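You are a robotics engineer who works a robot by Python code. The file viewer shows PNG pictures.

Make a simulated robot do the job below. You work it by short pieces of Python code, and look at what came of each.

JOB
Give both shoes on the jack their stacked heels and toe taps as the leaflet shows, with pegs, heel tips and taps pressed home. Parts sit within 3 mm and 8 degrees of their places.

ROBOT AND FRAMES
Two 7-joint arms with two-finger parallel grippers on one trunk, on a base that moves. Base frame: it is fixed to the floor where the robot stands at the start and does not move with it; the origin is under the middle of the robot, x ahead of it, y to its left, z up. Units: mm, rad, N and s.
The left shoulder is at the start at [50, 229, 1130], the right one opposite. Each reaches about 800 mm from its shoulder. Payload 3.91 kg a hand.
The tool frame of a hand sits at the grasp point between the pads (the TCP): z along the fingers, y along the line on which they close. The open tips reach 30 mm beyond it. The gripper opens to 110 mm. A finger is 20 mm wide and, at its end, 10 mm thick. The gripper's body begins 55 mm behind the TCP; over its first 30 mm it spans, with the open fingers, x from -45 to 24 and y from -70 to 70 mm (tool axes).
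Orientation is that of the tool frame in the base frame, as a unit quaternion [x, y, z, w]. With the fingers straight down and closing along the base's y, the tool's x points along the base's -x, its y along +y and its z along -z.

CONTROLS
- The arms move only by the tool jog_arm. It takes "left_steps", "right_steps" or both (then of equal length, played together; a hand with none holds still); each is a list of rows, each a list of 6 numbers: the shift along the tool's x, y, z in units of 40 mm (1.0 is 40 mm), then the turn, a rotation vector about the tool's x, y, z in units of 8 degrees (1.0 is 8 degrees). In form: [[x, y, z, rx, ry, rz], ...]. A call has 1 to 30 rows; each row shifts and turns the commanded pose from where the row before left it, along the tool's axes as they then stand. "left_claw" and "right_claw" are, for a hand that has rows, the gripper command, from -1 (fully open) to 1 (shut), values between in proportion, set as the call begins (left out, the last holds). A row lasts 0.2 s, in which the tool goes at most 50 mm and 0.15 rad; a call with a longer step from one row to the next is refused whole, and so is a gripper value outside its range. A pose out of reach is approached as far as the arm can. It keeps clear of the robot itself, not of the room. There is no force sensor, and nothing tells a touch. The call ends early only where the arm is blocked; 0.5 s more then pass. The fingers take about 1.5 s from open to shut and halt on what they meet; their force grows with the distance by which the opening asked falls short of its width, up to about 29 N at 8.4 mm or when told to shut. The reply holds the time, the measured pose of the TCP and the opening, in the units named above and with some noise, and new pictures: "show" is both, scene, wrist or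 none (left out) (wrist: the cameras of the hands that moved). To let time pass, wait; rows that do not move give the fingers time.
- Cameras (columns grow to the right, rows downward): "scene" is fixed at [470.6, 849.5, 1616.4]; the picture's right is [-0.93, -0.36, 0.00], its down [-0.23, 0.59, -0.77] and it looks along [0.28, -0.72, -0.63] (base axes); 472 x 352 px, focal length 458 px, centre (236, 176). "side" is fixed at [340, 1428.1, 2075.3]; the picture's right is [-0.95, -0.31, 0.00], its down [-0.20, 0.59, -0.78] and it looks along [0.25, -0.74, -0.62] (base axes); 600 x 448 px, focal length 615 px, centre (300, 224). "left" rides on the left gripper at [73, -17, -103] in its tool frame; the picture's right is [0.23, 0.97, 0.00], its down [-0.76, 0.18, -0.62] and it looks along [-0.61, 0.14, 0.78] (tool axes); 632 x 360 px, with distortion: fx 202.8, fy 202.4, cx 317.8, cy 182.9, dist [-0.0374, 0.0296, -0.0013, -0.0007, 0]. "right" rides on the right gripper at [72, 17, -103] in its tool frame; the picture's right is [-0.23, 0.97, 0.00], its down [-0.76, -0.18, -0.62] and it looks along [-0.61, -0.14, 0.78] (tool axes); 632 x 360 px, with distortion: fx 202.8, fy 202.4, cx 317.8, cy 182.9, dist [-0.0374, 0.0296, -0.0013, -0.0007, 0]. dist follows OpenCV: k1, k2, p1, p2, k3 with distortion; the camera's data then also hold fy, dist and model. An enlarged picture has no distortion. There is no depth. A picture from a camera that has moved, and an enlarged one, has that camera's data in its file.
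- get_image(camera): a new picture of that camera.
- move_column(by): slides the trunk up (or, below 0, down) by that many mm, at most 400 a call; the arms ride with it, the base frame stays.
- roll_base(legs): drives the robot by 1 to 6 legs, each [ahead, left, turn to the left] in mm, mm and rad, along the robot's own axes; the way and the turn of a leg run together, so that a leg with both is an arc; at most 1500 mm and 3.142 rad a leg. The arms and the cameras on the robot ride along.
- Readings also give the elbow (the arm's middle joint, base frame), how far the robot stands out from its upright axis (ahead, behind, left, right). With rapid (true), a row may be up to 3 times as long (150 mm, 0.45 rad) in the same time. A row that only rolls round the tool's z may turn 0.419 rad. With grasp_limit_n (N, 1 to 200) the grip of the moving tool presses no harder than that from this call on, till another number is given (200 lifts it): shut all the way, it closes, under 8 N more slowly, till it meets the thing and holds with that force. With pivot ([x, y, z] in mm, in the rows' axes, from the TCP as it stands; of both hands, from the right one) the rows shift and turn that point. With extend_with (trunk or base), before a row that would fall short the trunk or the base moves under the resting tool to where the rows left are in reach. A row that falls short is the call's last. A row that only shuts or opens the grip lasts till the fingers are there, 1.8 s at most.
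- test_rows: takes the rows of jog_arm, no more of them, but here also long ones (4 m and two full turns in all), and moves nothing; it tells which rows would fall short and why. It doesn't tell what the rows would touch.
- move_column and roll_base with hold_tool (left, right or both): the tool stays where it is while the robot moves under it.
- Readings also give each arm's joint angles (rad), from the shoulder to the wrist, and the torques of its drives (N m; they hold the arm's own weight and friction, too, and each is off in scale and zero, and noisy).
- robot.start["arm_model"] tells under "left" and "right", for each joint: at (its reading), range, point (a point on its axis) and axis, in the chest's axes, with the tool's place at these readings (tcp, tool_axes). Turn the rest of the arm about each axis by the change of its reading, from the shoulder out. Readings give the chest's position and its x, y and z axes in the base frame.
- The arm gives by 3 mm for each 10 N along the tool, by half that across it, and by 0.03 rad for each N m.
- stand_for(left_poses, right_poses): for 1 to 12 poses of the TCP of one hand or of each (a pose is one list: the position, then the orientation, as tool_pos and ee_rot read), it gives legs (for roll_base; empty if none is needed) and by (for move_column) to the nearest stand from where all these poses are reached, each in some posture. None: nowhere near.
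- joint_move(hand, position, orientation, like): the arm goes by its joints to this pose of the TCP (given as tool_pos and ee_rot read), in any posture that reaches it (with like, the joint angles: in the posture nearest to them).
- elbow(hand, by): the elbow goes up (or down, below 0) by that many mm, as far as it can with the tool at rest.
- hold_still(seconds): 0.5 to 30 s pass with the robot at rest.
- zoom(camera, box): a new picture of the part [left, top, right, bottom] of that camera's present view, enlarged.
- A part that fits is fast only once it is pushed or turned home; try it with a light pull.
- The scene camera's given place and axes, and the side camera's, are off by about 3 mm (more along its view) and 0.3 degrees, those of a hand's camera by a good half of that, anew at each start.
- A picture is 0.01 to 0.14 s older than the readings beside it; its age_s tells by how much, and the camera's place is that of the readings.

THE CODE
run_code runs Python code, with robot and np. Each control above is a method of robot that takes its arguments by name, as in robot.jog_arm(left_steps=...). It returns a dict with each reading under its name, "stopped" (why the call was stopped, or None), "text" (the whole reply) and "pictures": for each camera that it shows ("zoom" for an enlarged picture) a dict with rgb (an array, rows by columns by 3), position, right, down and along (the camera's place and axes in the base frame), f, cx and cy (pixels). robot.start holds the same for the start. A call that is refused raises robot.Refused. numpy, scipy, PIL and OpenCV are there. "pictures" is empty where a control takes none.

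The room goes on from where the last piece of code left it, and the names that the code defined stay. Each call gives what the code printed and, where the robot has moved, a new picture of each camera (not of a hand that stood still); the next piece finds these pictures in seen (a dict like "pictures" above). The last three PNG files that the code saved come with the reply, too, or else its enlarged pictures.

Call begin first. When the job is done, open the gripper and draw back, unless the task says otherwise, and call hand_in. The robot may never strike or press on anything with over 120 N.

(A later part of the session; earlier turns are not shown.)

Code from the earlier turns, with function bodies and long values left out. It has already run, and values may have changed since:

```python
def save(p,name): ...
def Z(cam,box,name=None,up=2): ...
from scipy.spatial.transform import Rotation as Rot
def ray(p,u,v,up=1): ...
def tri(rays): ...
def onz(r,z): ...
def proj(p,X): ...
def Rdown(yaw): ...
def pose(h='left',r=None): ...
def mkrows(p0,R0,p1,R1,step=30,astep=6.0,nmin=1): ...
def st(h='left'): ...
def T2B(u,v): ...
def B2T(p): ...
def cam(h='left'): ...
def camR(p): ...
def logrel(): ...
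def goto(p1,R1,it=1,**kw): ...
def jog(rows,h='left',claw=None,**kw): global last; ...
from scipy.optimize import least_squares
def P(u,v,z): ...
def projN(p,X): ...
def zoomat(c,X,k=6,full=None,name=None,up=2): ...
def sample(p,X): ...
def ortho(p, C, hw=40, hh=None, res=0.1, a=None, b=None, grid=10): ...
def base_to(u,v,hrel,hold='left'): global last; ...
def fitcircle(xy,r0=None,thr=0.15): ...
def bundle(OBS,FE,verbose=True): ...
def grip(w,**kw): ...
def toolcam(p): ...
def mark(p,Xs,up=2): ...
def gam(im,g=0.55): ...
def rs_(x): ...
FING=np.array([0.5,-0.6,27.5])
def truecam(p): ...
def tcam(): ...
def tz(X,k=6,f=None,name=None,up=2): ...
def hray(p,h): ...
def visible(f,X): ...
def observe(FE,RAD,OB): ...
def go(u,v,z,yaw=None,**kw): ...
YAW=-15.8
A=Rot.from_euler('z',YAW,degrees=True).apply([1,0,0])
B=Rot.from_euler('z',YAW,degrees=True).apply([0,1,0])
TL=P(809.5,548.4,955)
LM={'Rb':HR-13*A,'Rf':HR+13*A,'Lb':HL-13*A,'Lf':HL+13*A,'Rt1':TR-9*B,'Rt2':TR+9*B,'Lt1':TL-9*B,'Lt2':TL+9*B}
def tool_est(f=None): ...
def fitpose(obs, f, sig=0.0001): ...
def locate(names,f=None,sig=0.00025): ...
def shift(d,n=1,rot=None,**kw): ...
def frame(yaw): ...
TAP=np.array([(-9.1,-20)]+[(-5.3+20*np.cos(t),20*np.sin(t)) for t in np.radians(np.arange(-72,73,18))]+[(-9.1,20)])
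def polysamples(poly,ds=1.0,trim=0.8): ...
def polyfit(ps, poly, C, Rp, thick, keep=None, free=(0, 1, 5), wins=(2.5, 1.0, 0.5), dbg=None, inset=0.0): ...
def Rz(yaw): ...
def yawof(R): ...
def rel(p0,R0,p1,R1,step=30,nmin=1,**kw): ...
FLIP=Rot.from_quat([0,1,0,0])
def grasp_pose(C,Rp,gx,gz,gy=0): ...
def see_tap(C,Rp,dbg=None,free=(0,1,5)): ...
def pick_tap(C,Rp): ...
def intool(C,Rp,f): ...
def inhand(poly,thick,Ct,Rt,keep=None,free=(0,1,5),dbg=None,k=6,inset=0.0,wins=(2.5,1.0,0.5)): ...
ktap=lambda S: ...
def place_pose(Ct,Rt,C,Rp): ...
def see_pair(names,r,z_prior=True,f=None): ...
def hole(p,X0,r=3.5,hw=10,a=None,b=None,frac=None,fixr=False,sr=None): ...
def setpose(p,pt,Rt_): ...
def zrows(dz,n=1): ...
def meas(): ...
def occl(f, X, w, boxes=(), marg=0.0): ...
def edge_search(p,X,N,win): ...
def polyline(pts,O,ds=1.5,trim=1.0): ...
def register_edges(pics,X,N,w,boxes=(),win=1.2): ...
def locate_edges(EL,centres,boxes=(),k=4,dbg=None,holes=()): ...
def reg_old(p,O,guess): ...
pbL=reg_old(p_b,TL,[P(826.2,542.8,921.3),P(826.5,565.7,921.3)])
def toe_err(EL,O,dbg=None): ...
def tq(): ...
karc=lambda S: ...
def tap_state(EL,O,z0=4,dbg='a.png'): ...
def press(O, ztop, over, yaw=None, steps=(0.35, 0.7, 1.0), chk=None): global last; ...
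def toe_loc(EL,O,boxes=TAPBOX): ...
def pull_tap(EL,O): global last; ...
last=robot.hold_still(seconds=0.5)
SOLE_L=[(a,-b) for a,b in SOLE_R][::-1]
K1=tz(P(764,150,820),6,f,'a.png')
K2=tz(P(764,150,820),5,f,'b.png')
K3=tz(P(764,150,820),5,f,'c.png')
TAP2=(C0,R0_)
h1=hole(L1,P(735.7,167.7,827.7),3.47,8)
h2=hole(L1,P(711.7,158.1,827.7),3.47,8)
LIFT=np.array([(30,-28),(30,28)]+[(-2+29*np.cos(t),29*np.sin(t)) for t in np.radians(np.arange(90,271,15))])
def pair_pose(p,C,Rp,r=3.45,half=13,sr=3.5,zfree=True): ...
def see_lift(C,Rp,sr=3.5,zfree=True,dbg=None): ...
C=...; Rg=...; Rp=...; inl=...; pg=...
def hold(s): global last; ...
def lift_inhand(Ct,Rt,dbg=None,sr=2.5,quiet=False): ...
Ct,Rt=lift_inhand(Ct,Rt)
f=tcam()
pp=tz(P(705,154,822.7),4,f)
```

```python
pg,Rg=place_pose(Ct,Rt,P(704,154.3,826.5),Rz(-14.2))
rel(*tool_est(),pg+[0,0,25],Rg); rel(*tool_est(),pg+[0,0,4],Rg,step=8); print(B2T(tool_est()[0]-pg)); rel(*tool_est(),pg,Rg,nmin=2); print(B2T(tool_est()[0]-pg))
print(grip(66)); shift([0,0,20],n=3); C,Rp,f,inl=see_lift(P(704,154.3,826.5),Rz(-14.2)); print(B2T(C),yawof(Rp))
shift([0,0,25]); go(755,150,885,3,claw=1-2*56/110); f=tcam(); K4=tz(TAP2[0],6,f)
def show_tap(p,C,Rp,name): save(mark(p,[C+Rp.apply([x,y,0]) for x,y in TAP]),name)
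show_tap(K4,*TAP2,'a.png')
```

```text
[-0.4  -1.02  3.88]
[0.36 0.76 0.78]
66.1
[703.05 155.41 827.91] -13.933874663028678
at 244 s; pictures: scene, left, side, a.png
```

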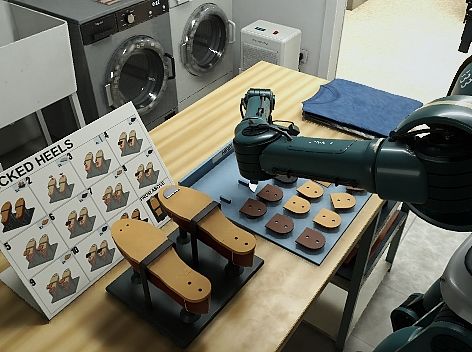

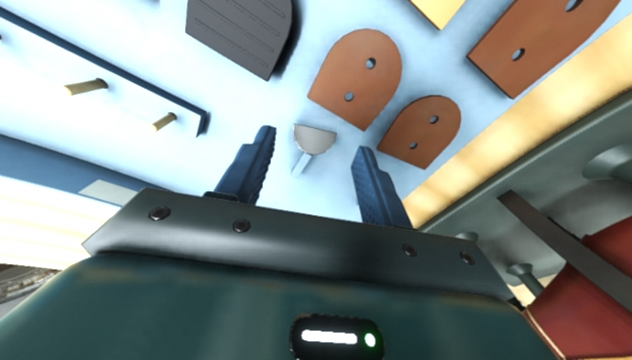

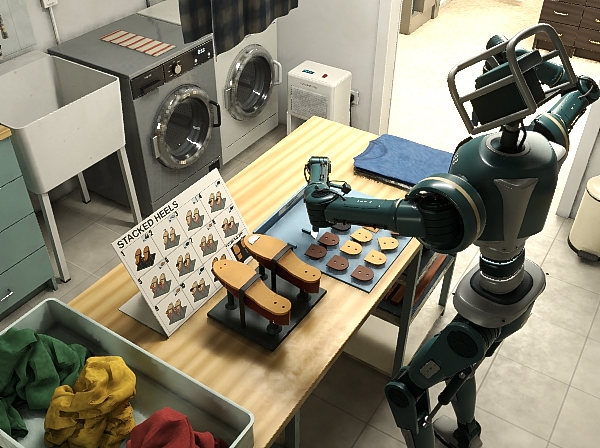

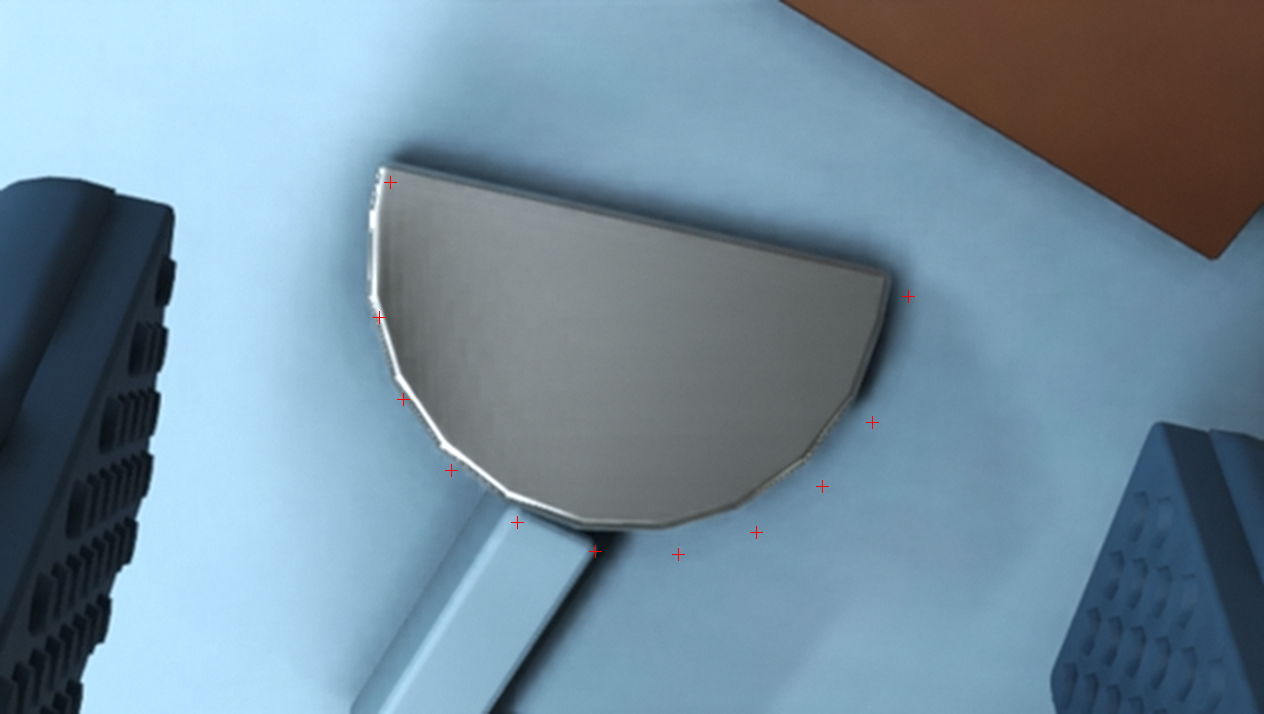

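```python
VV=[(K4,dict(enumerate([(382,166),(374,299),(398,378),(444,446),(509,495),(584,521),(663,523),(738,503),(805,459),(853,392),(886,278)]))),
 (K1,dict(enumerate([(389,271),(413,402),(459,471),(521,523),(597,552),(677,557),(759,538),(829,492),(879,430)]))),
 (K2,dict(enumerate([(391,247),(418,388),(466,466),(531,519),(608,549),(690,552),(773,527),(845,479),(899,407)]))),
 (K3,{0:(616,157)})]
M=np.c_[TAP*0.987,np.zeros(11)]
def rs_(x):
    C=TAP2[0]+x[:3]; R=TAP2[1]*Rot.from_rotvec(x[3:6]); e=[]
    for i,(p,d) in enumerate(VV):
        off=x[6+3*i:9+3*i]; e+=list(off/0.6)
        for k,uv in d.items(): e+=list((projN(p,C+off+R.apply(M[k]))*2-0.5-uv)/2.5)
    return np.array(e)
s=least_squares(rs_,np.zeros(18)); C=TAP2[0]+s.x[:3]; Rp=TAP2[1]*Rot.from_rotvec(s.x[3:6]); print(B2T(C),Rp.as_euler('ZYX',degrees=True),s.x[6:],s.fun.std())
for v in [(-9.1,-20,0),(-9.1,20,0),(-9.1,-20,-4),(-9.1,20,-4),(14.7,0,0),(14.7,0,-4),(0,9,-9.5),(0,-9,-9.5)]: print(v,B2T(C+Rp.apply(v)))
TAP2=(C,Rp)
```

```text
[763.43 152.05 817.97] [  4.01 -34.01  -1.62] [-0.15 -0.35 -0.6   0.93 -0.1   0.33 -0.42  0.58  0.35 -0.36 -0.14 -0.08] 0.641651912046568
(-9.1, -20, 0) [762.52 130.59 813.35]
(-9.1, 20, 0) [750.09 168.6  812.41]
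(-9.1, -20, -4) [764.67 131.21 810.04]
(-9.1, 20, -4) [752.24 169.22 809.1 ]
(14.7, 0, 0) [774.96 156.02 826.19]
(14.7, 0, -4) [777.11 156.64 822.88]
(0, 9, -9.5) [765.75 162.08 809.89]
(0, -9, -9.5) [771.34 144.97 810.31]
at 244 s; pictures: none, as the robot has not moved
```

```python
Cm=TAP2[0]+TAP2[1].apply([-9.1,0,-2]); Cm[2]=810.0; Rh=Rz(4.0)
pg,Rg=grasp_pose(Cm,Rh,3,0.0); print(B2T(pg))
print(grip(48)); rel(*tool_est(),pg+[0,0,22],Rg,step=10); print(B2T(tool_est()[0]-pg))
rel(*tool_est(),pg+[0,0,8],Rg,step=6); print(B2T(tool_est()[0]-pg))
rel(*tool_est(),pg+[0,0,2.5],Rg,step=3); print(B2T(tool_est()[0]-pg),tq())
rel(*tool_est(),pg+[0,0,0.3],Rg,step=2); print(B2T(tool_est()[0]-pg),tq())
f=tcam(); show_tap(tz(TAP2[0],6,f),*TAP2,'a.png')
```

```text
[760.49 151.61 837.5 ]
48.2
[ 0.64  0.99 21.59]
[-1.43 -0.63  8.08]
[1.34 1.18 1.38] [14.41 -1.42  5.67  1.18 -0.07 -0.01  0.03]
[-0.84 -0.82  1.04] [14.17 -0.97  5.52  1.42 -0.04 -0.05  0.08]
at 248 s; pictures: scene, left, side, a.png
```

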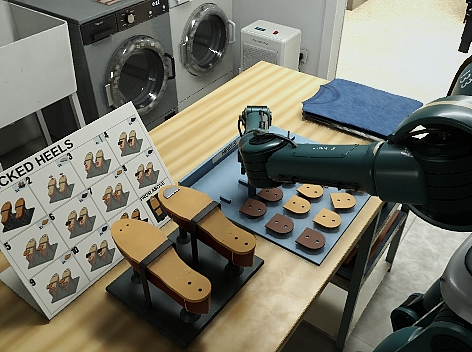

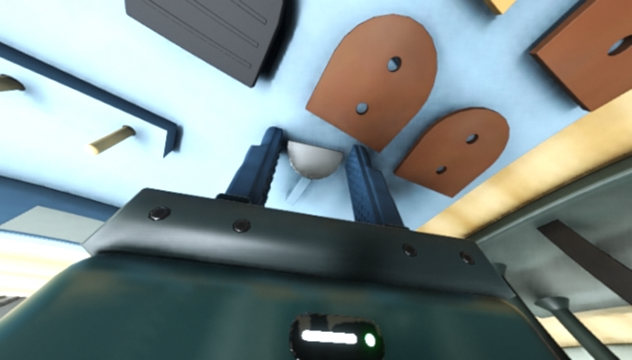

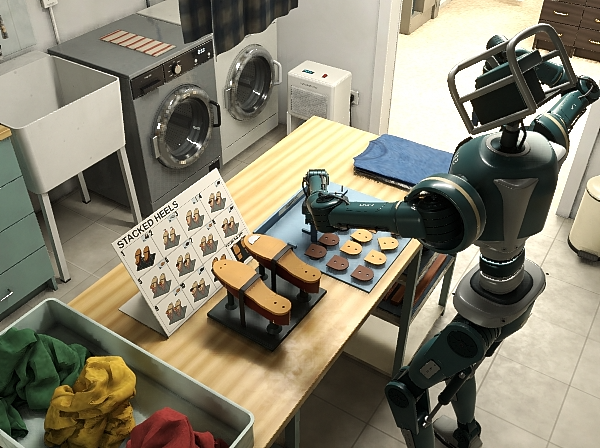

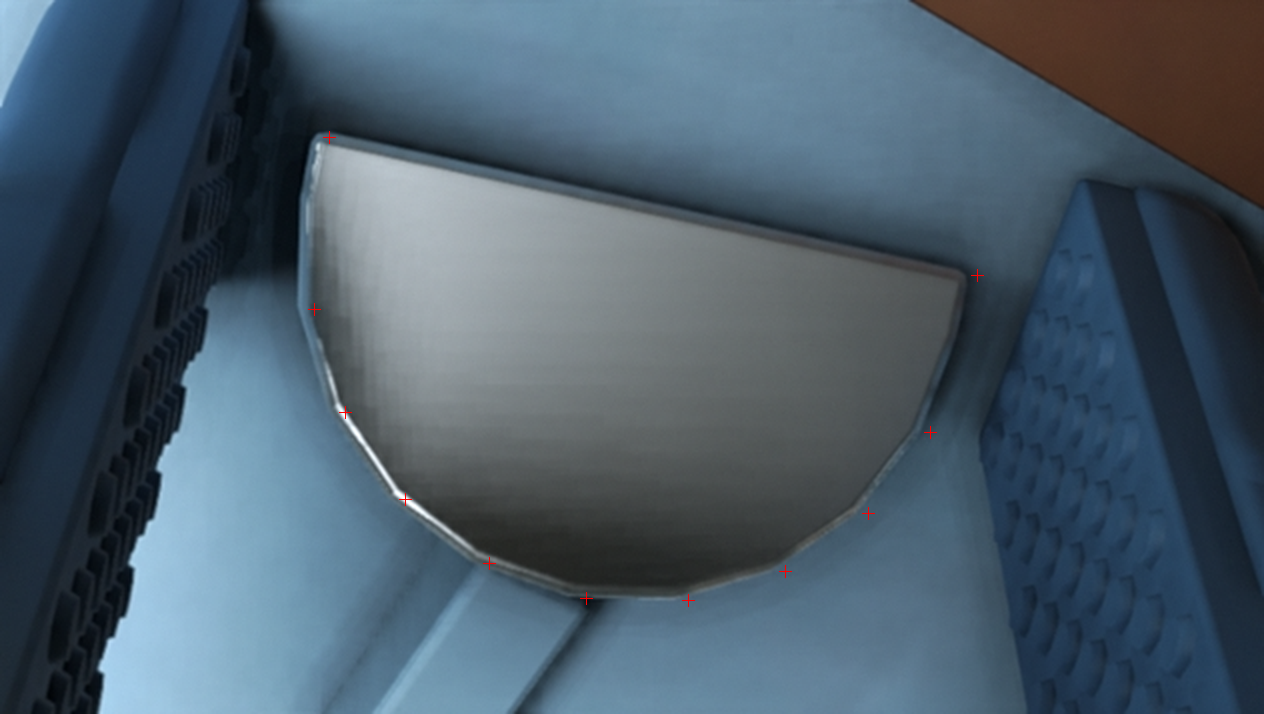

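```python
shift([0,0,-1.2]); print(B2T(tool_est()[0]-pg),tq())
print(grip(0,grasp_limit_n=10)); hold(0.7); print(last['left_grip_width'])
f=tcam(); Ct,Rt=intool(*TAP2,f); Ct[1]=FING[1]
def tapview(name): show_tap(toolcam(zoomat('left',Ct,6,toolcam(cam()))),Ct,Rt,name)
tapview('a.png')
shift(P(-2,0,4),n=3); hold(1); print(last['left_grip_width']); tapview('b.png')
```

```text
[-0.11 -1.18  2.05] [13.47 -0.84  4.84  1.02 -0.11  0.17  0.05]
39.3
39.3
39.3
at 252 s; pictures: scene, left, side, a.png, b.png
```

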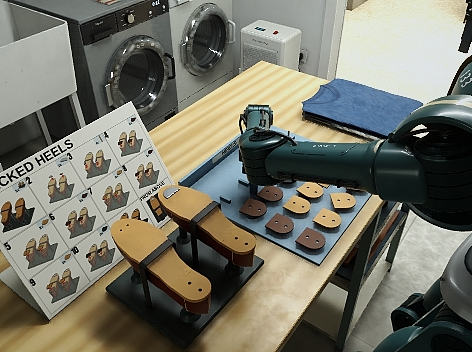

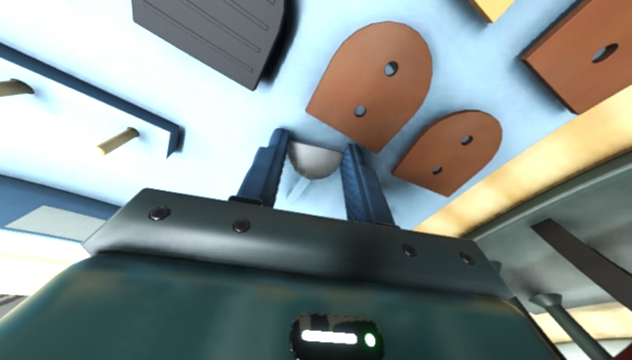

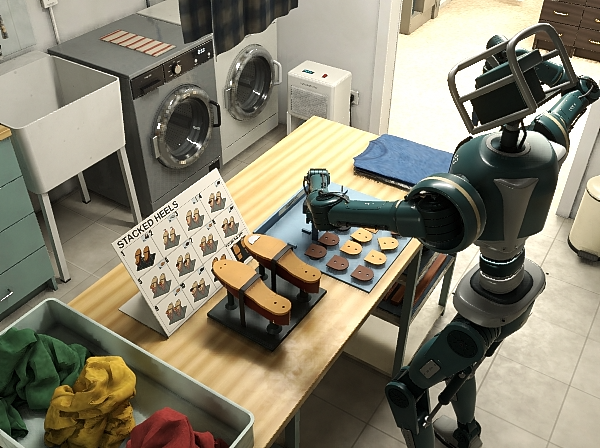

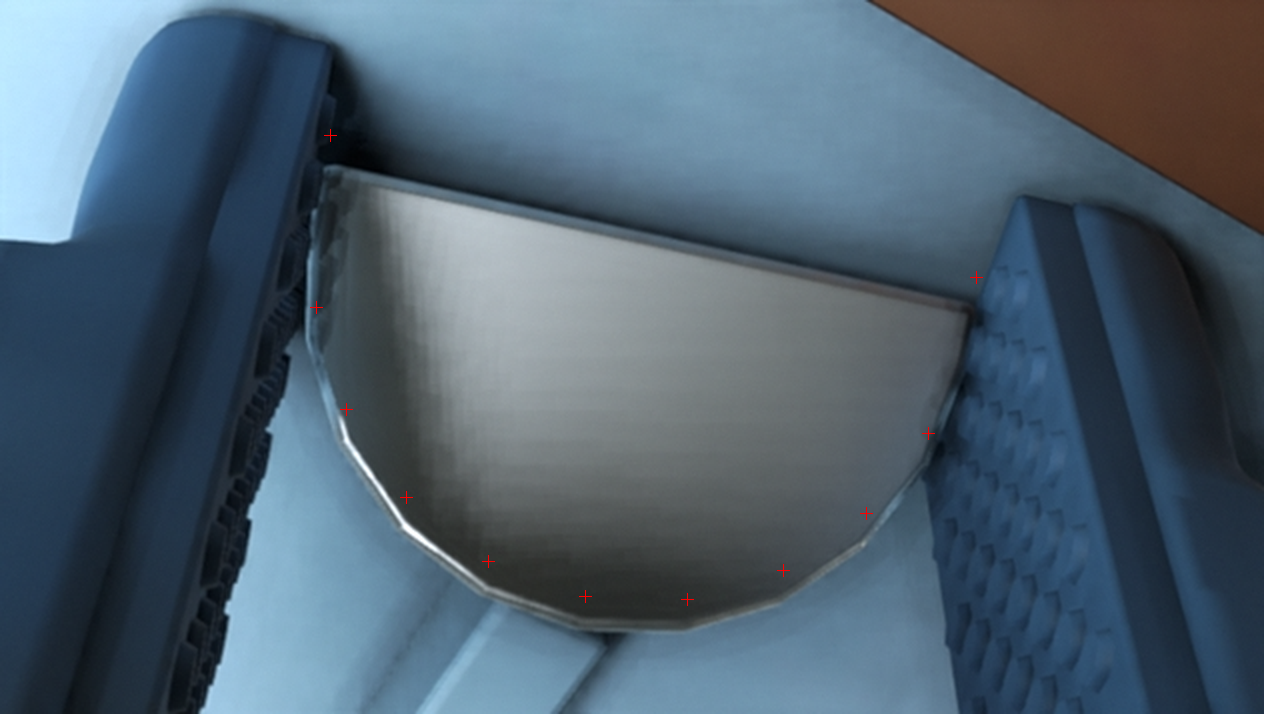

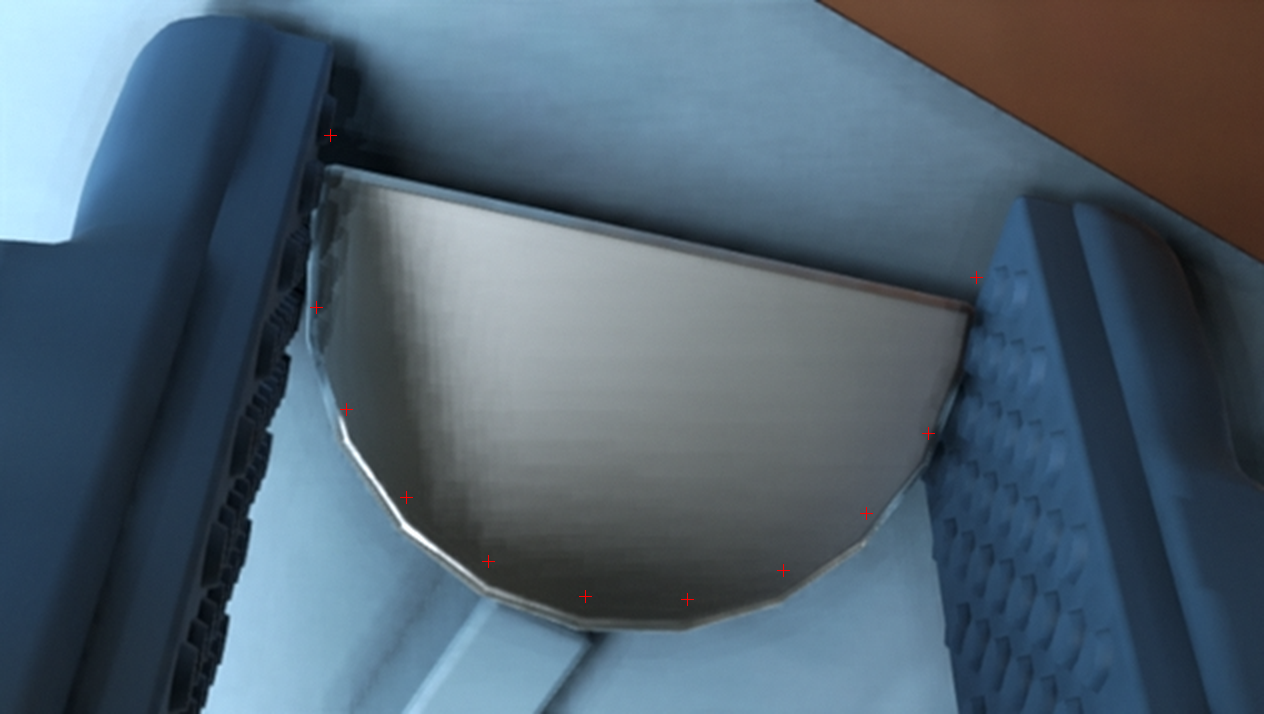

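```python
shift([0,0,22],n=4); Rg=Rdown(-14.2)
pg=P(790,155,823.0)-Rg.apply(FING)
rel(*tool_est(),pg+P(12,0,22),Rg,step=8); print(last['left_grip_width'])
f=tcam(); p=tz(P(790,155,822.7),6,f); save(ortho(p,P(790,155,822.7),25,res=0.06,grid=5),'a.png'); tapview('b.png'); print(B2T(f['tool'][0]-pg))
```

```text
39.3
[11.22  1.69 22.78]
at 255 s; pictures: scene, left, side, a.png, b.png
```

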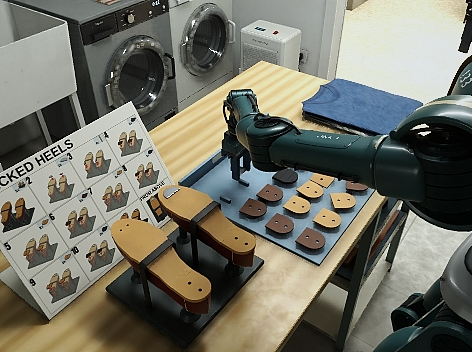

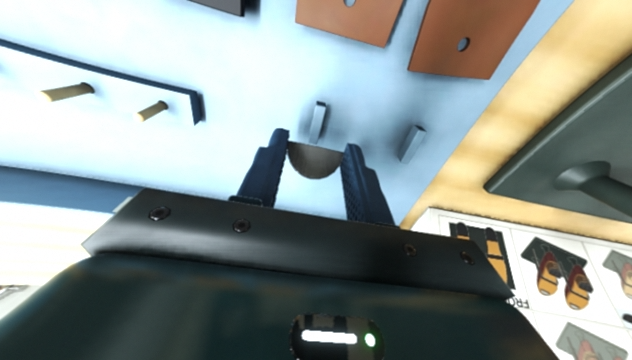

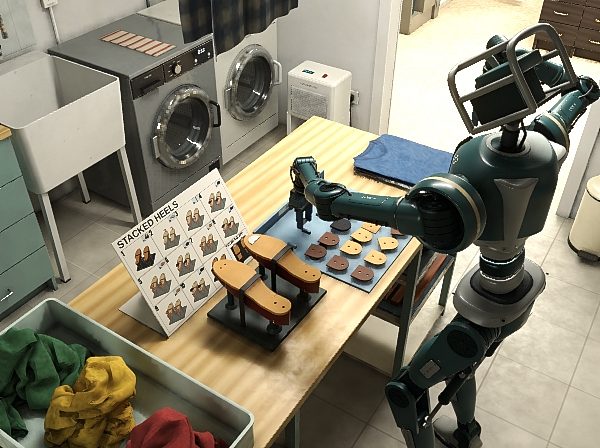

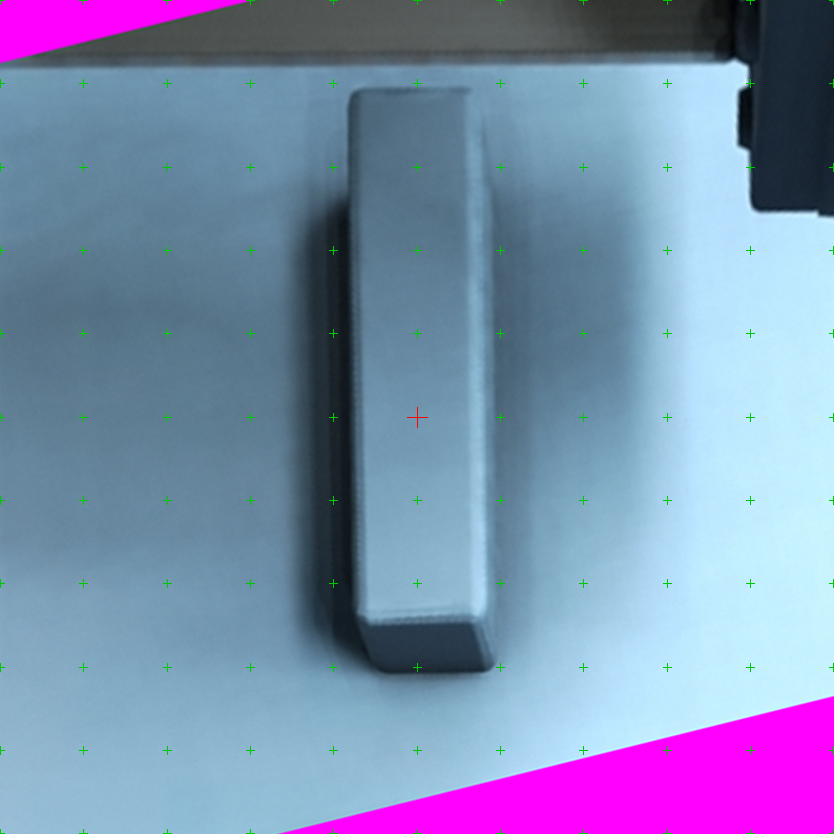

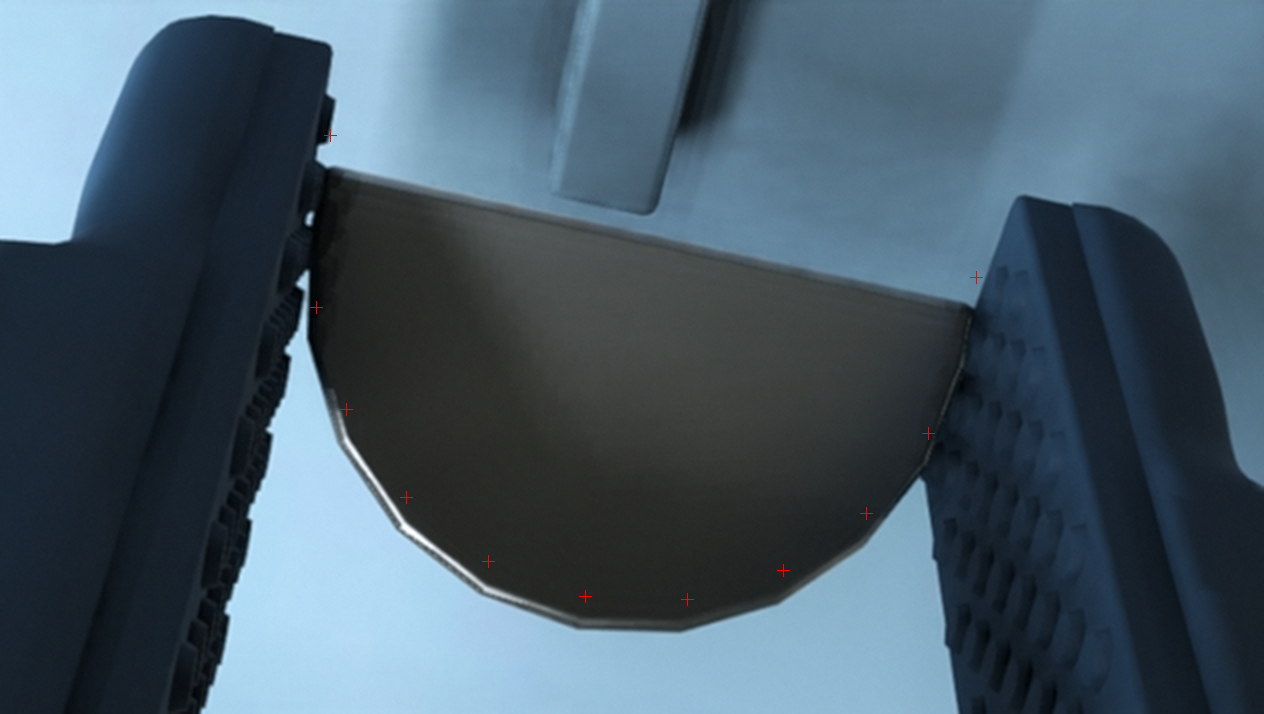

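```python
pg=P(787.5,155,822.8)-Rg.apply(FING)
def approach(pg,Rg,hs,gain=0.6,loc=None,verbose=True):
    loc=loc or tool_est
    for i,h in enumerate(hs):
        p,R=loc(); e=pg-p; g=1.0 if np.hypot(e[0],e[1])>2.5 else gain
        rv=(Rg*R.inv()).as_rotvec(); gr=1.0 if np.linalg.norm(rv)>0.012 else 0.6
        rel(p,R,p+[g*e[0],g*e[1],e[2]+h],Rot.from_rotvec(gr*rv)*R,step=10,nmin=2)
        if verbose: print('h',h,B2T(loc()[0]-pg),tq()[[0,2]])
approach(pg,Rg,[10,4,1,-0.3])
print(last['left_grip_width']); print(grip(44)); hold(0.7)
f=tcam(); C,Rp,f,inl=see_tap(P(795,155,826.7),Rz(-14.2),'a.png'); print(B2T(C),yawof(Rp),inl)
```

```text
h 10 [1.48 0.95 9.74] [15.22  5.22]
h 4 [-0.45 -0.84  3.19] [15.22  5.14]
h 1 [-0.37 -0.44  1.07] [14.88  5.36]
h -0.3 [ 0.19 -0.21  0.61] [15.27  4.85]
39.3
44.5
[795.13 155.56 826.7 ] -14.386443377192677 0.9484536082474226
at 260 s; pictures: scene, left, side, a.png
```

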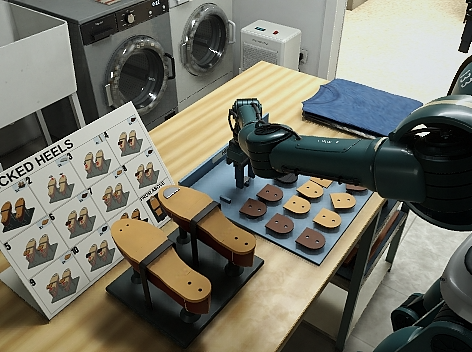

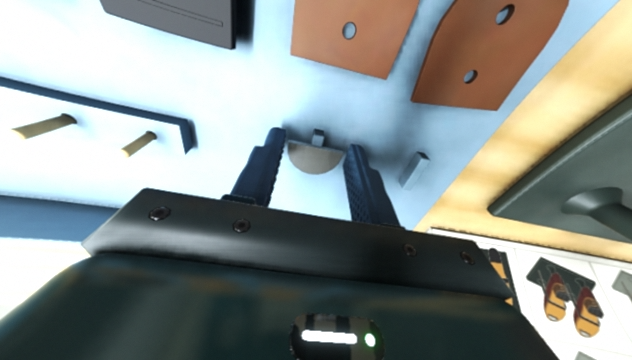

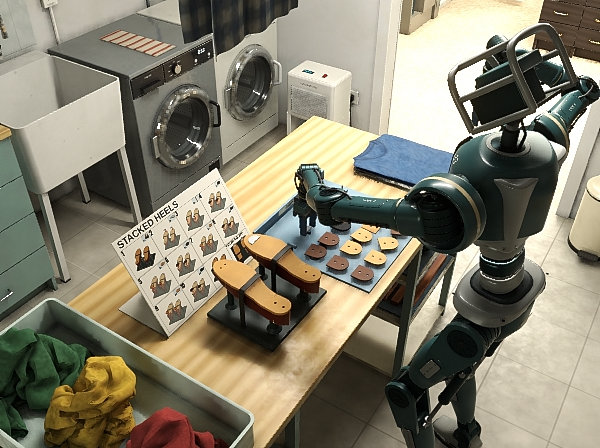

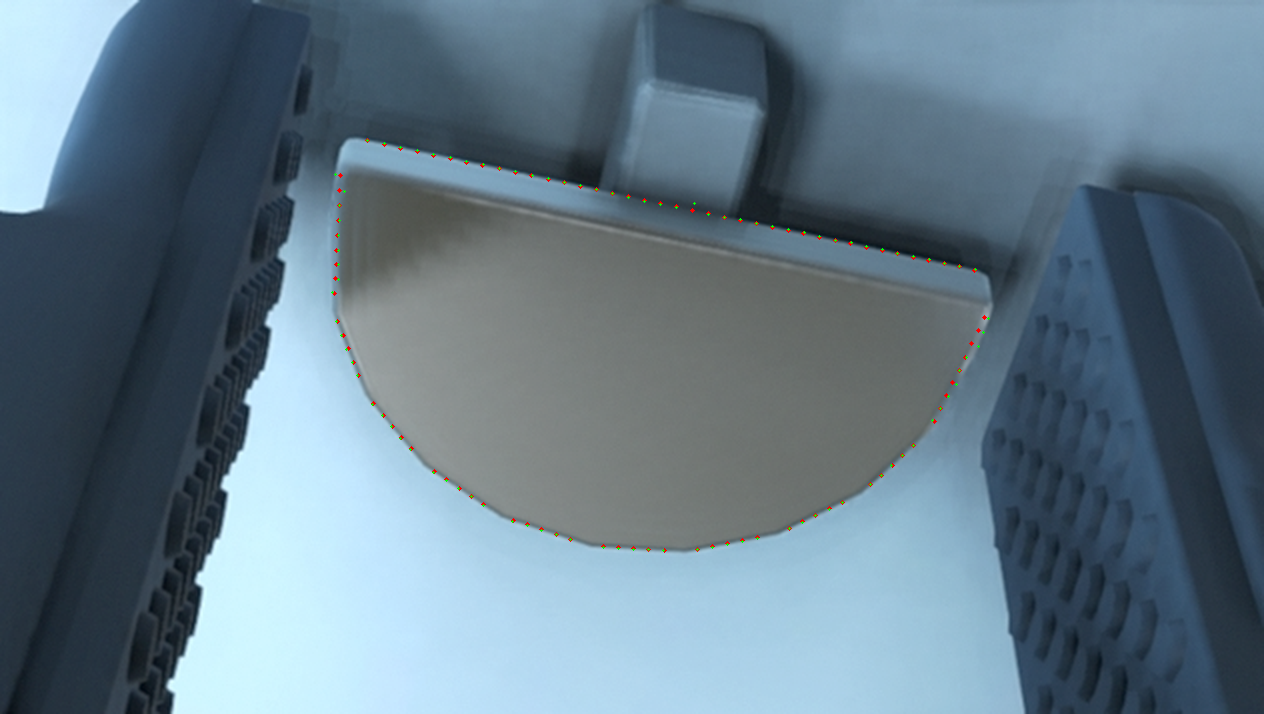

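```python
grip(48)
for i in range(4):
    C,Rp,f,inl=see_tap(C,Rp); pg,Rg=grasp_pose(C,Rp,-6,-6.2); d=pg-f['tool'][0]; print(B2T(d),inl)
    if abs(B2T(d)[1])<0.7 and np.abs(d).max()<1.0: break
    shift(d*(0.9 if i==0 else 0.6))
print(grip(0,grasp_limit_n=10)); hold(0.5)
C,Rp,f,inl=see_tap(C,Rp); Ct,Rt=intool(C,Rp,f); print(Ct,inl)
shift([0,0,3],n=2)
for i in range(3):
    hold(1.5); Ct,Rt=inhand(TAP,4,Ct,Rt,ktap,(0,1,5),inset=0.3,wins=(0.7,0.4))
C2,R2=inhand(TAP,4,Ct,Rt,ktap,(0,1,2,5),'a.png',inset=0.3,wins=(0.5,0.4))
```

```text
[ 1.06 -0.04 -3.37] 0.9587628865979382
[ 0.63  0.02 -0.02] 0.9484536082474226
39.4
[-6.28 -0.54 21.42] 0.845360824742268
in hand [-6.23 -0.52 21.42] [ 0.2   0.3  -0.33] 1.00 w 39.4
in hand [-6.24 -0.52 21.42] [ 0.2   0.3  -0.32] 1.00 w 39.4
in hand [-6.23 -0.52 21.42] [ 0.2   0.3  -0.33] 1.00 w 39.4
in hand [-5.82 -0.61 20.73] [ 0.2  0.3 -0.3] 1.00 w 39.4
at 268 s; pictures: scene, left, side, a.png
```

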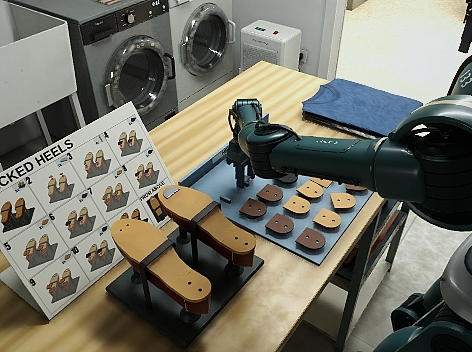

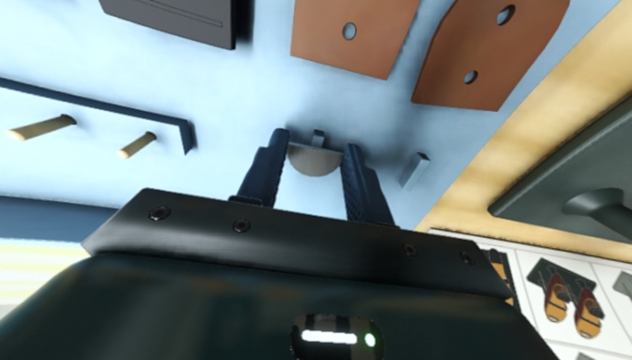

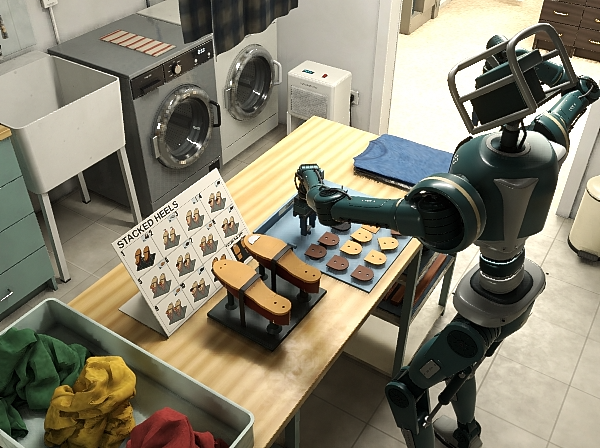

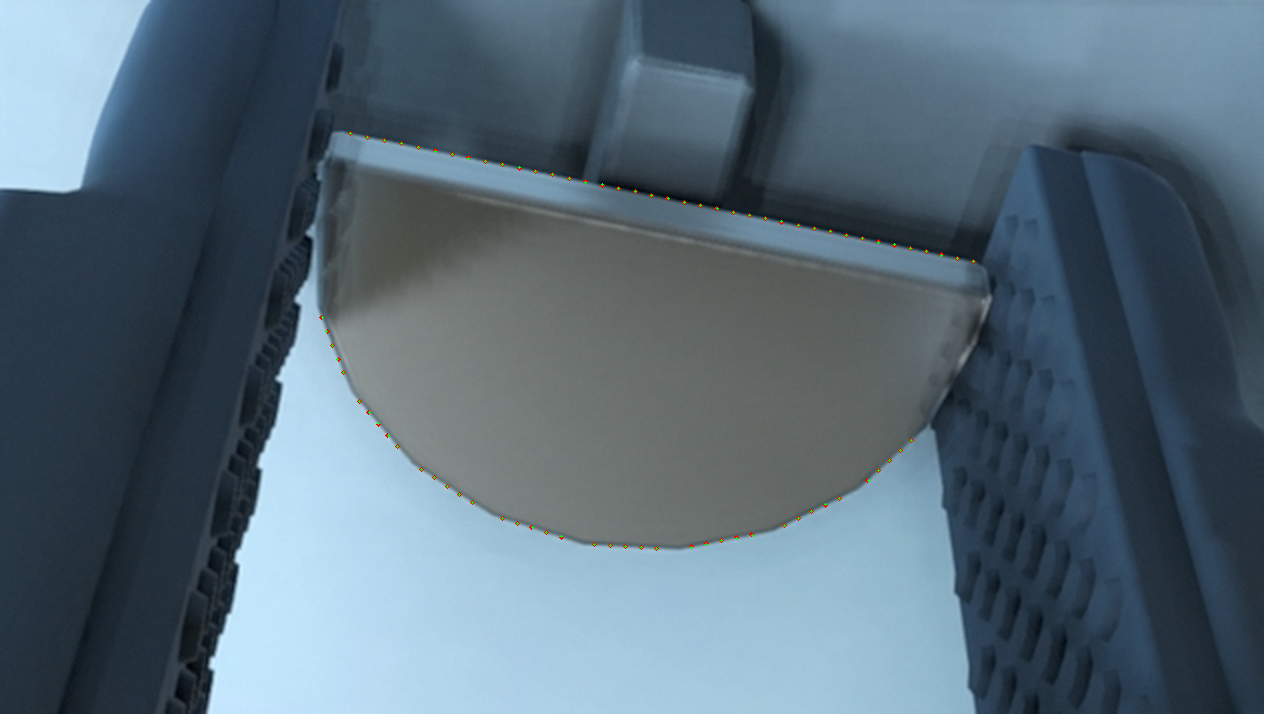

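```python
Ct=(Ct+C2)/2
def slow(u,v,z,yaw=None,step=18,**kw):
    p,R=pose(); R1=Rdown(YAW if yaw is None else yaw)
    return jog(mkrows(p,R,P(u,v,z),R1,step=step),**kw)
shift([0,0,12],n=3); slow(789,156,1025); print(last['left_grip_width'])
assert last['left_grip_width']>38
slow(803,548,1025); print(last['left_grip_width'])
Ct,Rt=inhand(TAP,4,Ct,Rt,lambda S:ktap(S)&(S[:,4]!=10),(0,1),inset=0.3,wins=(0.7,0.4))
pg,Rg=place_pose(Ct,Rt,TL+[0,0,4+30],Rz(YAW)); rel(*tool_est(),pg,Rg,step=10); st()
(p_,R_,x,e),pic=see_pair(['Lt1','Lt2'],2.45); print(B2T(p_-pg),x,e); save(mark(setpose(pic,p_,R_),[LM['Lt1'],LM['Lt2']]),'a.png')
TAPBOX=[((-22.5,-21,20),(4,21,26))]
f=tcam(); pics=[setpose(tz(TL-25*A+s*25*B,4,f),p_,R_) for s in(-1,1)]
X,N=polyline(SOLE_L,TL)
E1=register_edges(pics,X,N,39.4,TAPBOX); E2=register_edges([pbL],X[(X-TL)@A>10],N[(X-TL)@A>10],None)
ELL=(np.vstack([E1[0],E2[0]]),np.vstack([E1[1],E2[1]])); print(len(E1[0]),len(E2[0]))
print(B2T(p_+R_.apply(Ct)-TL)); d,R2=toe_err(ELL,TL)
```

```text
39.4
39.4
in hand [-4.89 -0.8  21.07] [ 0.2   0.3  -0.33] 0.90 w 39.4
left [ 919.3  321.6 1009.6] [0.143, 0.99, 0.004, 0.004] w 39.4 q [1.424, 1.044, -1.461, 1.147, 1.503, -1.522, 0.255] elb [651.3, 457.0, 1212.5] chest [243.2, 112.0, 1238.0]
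[ 0.64  0.4  -0.13] [ 0.24  0.63 -0.02  0.   -0.   -0.  ] 0.04948097872126474
63 36
[ 0.62  0.47 33.86]
tap top rel [ 0.6   0.48 33.86] sd [0.24 0.08 0.17] 105 rot [ 0.25 -0.02 -0.27]
at 277 s; pictures: scene, left, side, a.png
```

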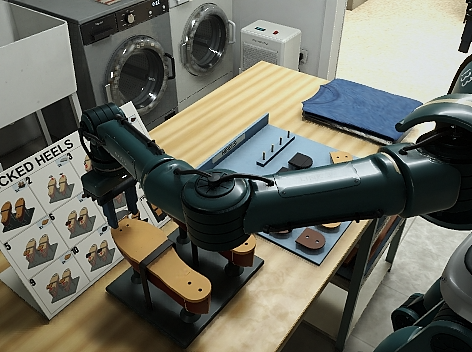

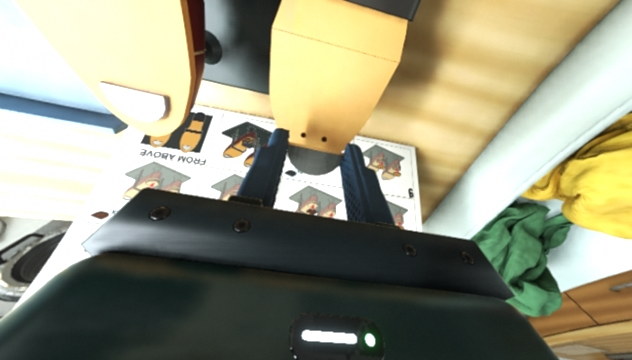

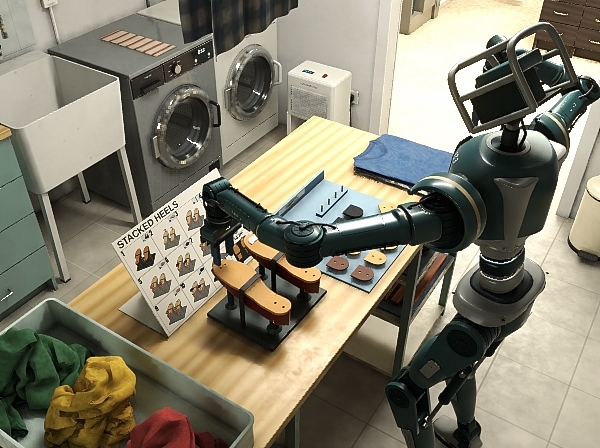

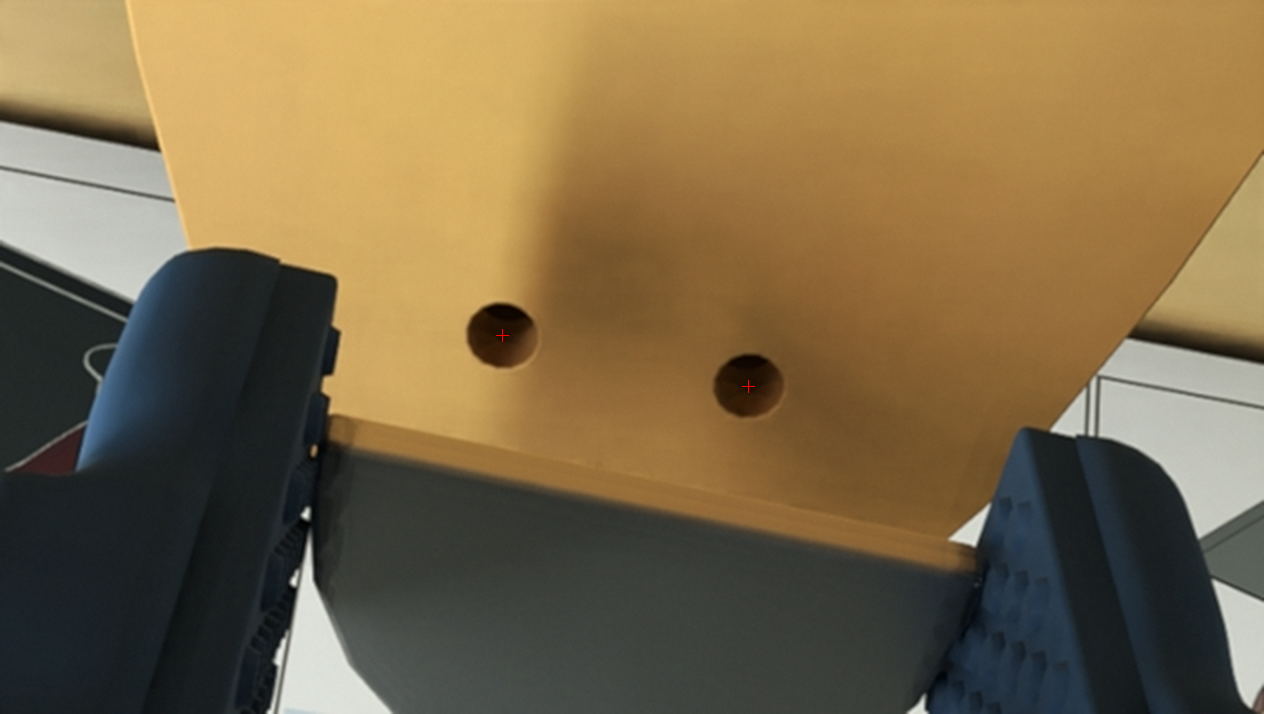

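```python
Cold=np.array([-6.03,-0.56,21.07])
p=toolcam(zoomat('left',Cold,6,toolcam(cam())))
save(gam(mark(p,[Cold+Rt.apply([x,y,z]) for x,y in TAP for z in ([-0.3] if x>-9 else [-0.3,-3.7])]),0.7),'a.png')
inhand(TAP,4,Cold,Rt,ktap,(0,1,5),'b.png',inset=0.3,wins=(0.7,0.4))
```

```text
in hand [-5.97 -0.3  21.07] [ 0.2   0.3  -0.43] 0.81 w 39.4
at 277 s; pictures: a.png, b.png
```

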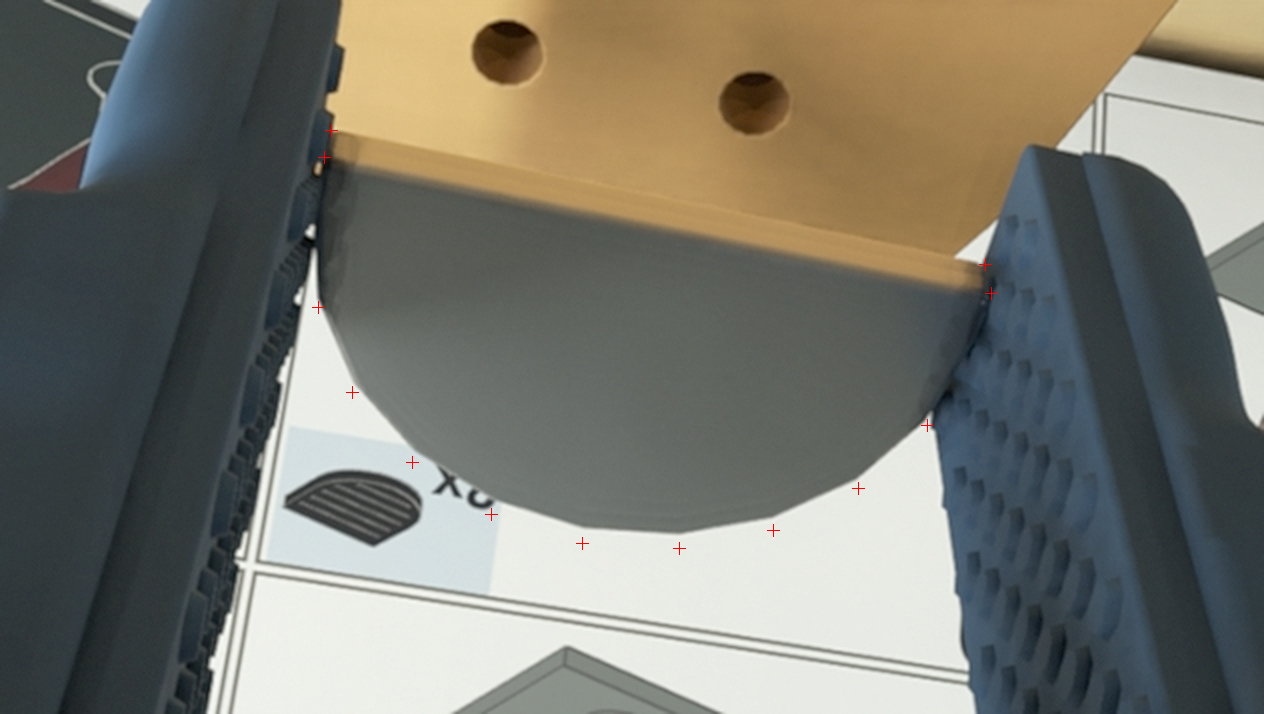

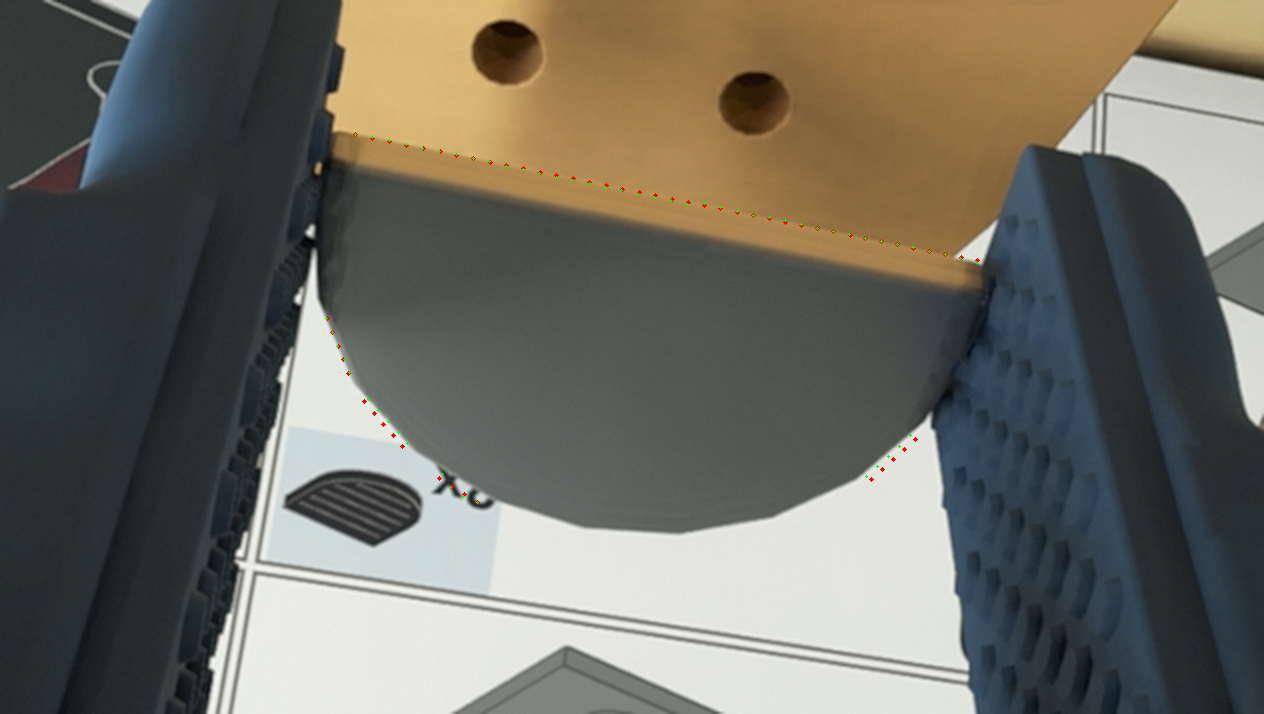

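```python
R00=Rt
def tap_pitch(th0):
    p=toolcam(zoomat('left',Cold,6,toolcam(cam())))
    piv=np.array([-8.5,0,-2.0]); Pv=Cold+R00.apply(piv)
    Rq=R00*Rot.from_euler('y',th0,degrees=True); 
    sh=TAP-piv[:2]; Cq=Pv+Rq.apply([0,0,2.0])
    Cq,Rq,e,inl=polyfit(p,sh,Cq,Rq,4,keep=karc,free=(4,),inset=0.3,wins=(1.2,0.5))
    th=(R00.inv()*Rq).as_euler('yxz',degrees=True)[0]; Cq=Pv-Rq.apply(piv)
    print('pitch %.1f'%th,'%.2f'%inl); return th,Cq,Rq
th,Cq,Rq=tap_pitch(3.7)
def pin_err():
    global th,Cq,Rq
    th,Cq,Rq=tap_pitch(th); p2,R2=toe_loc(ELL,TL,TAPBOX); d=p2+R2.apply(Cq+Rq.apply([0.3,0,-9.5]))-TL
    print('pin tip rel',np.array([d@A,d@B,d[2]]),'finger %.1f'%((p2+R2.apply(FING))[2]-955),tq()[[0,2]]); return d
d=pin_err()
for h in [10,4,1.8]:
    shift([-0.7*d[0],-0.7*d[1],h-d[2]],n=2); d=pin_err()
for i in range(4):
    if np.hypot(d[0],d[1])<0.5: break
    shift([-0.6*d[0],-0.6*d[1],0]); d=pin_err()
for dz in [-2.6,-1.5,-1.0]:
    shift([0,0,dz],n=2); d=pin_err()
Z('left',[260,110,380,180],'a.png')
```

```text
pitch 4.4 0.97
pitch 4.4 0.97
pin tip rel [ 1.41  0.75 23.72] finger 27.4 [11.62  6.67]
pitch 4.4 0.90
pin tip rel [ 0.16 -0.24 10.05] finger 13.7 [11.51  6.6 ]
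pitch 4.4 1.00
pin tip rel [0.2  0.26 4.6 ] finger 8.3 [11.4   6.62]
pitch 4.4 1.00
pin tip rel [-0.27  0.35  2.35] finger 6.1 [11.68  6.58]
pitch 4.4 1.00
pin tip rel [-0.01  0.42 -0.59] finger 3.1 [11.5   6.59]
pitch 4.4 0.95
pin tip rel [ 0.35  0.57 -2.45] finger 1.2 [11.43  6.61]
pitch 4.4 0.95
pin tip rel [ 0.3   0.48 -3.34] finger 0.3 [11.53  6.56]
at 281 s; pictures: scene, left, side, a.png
```

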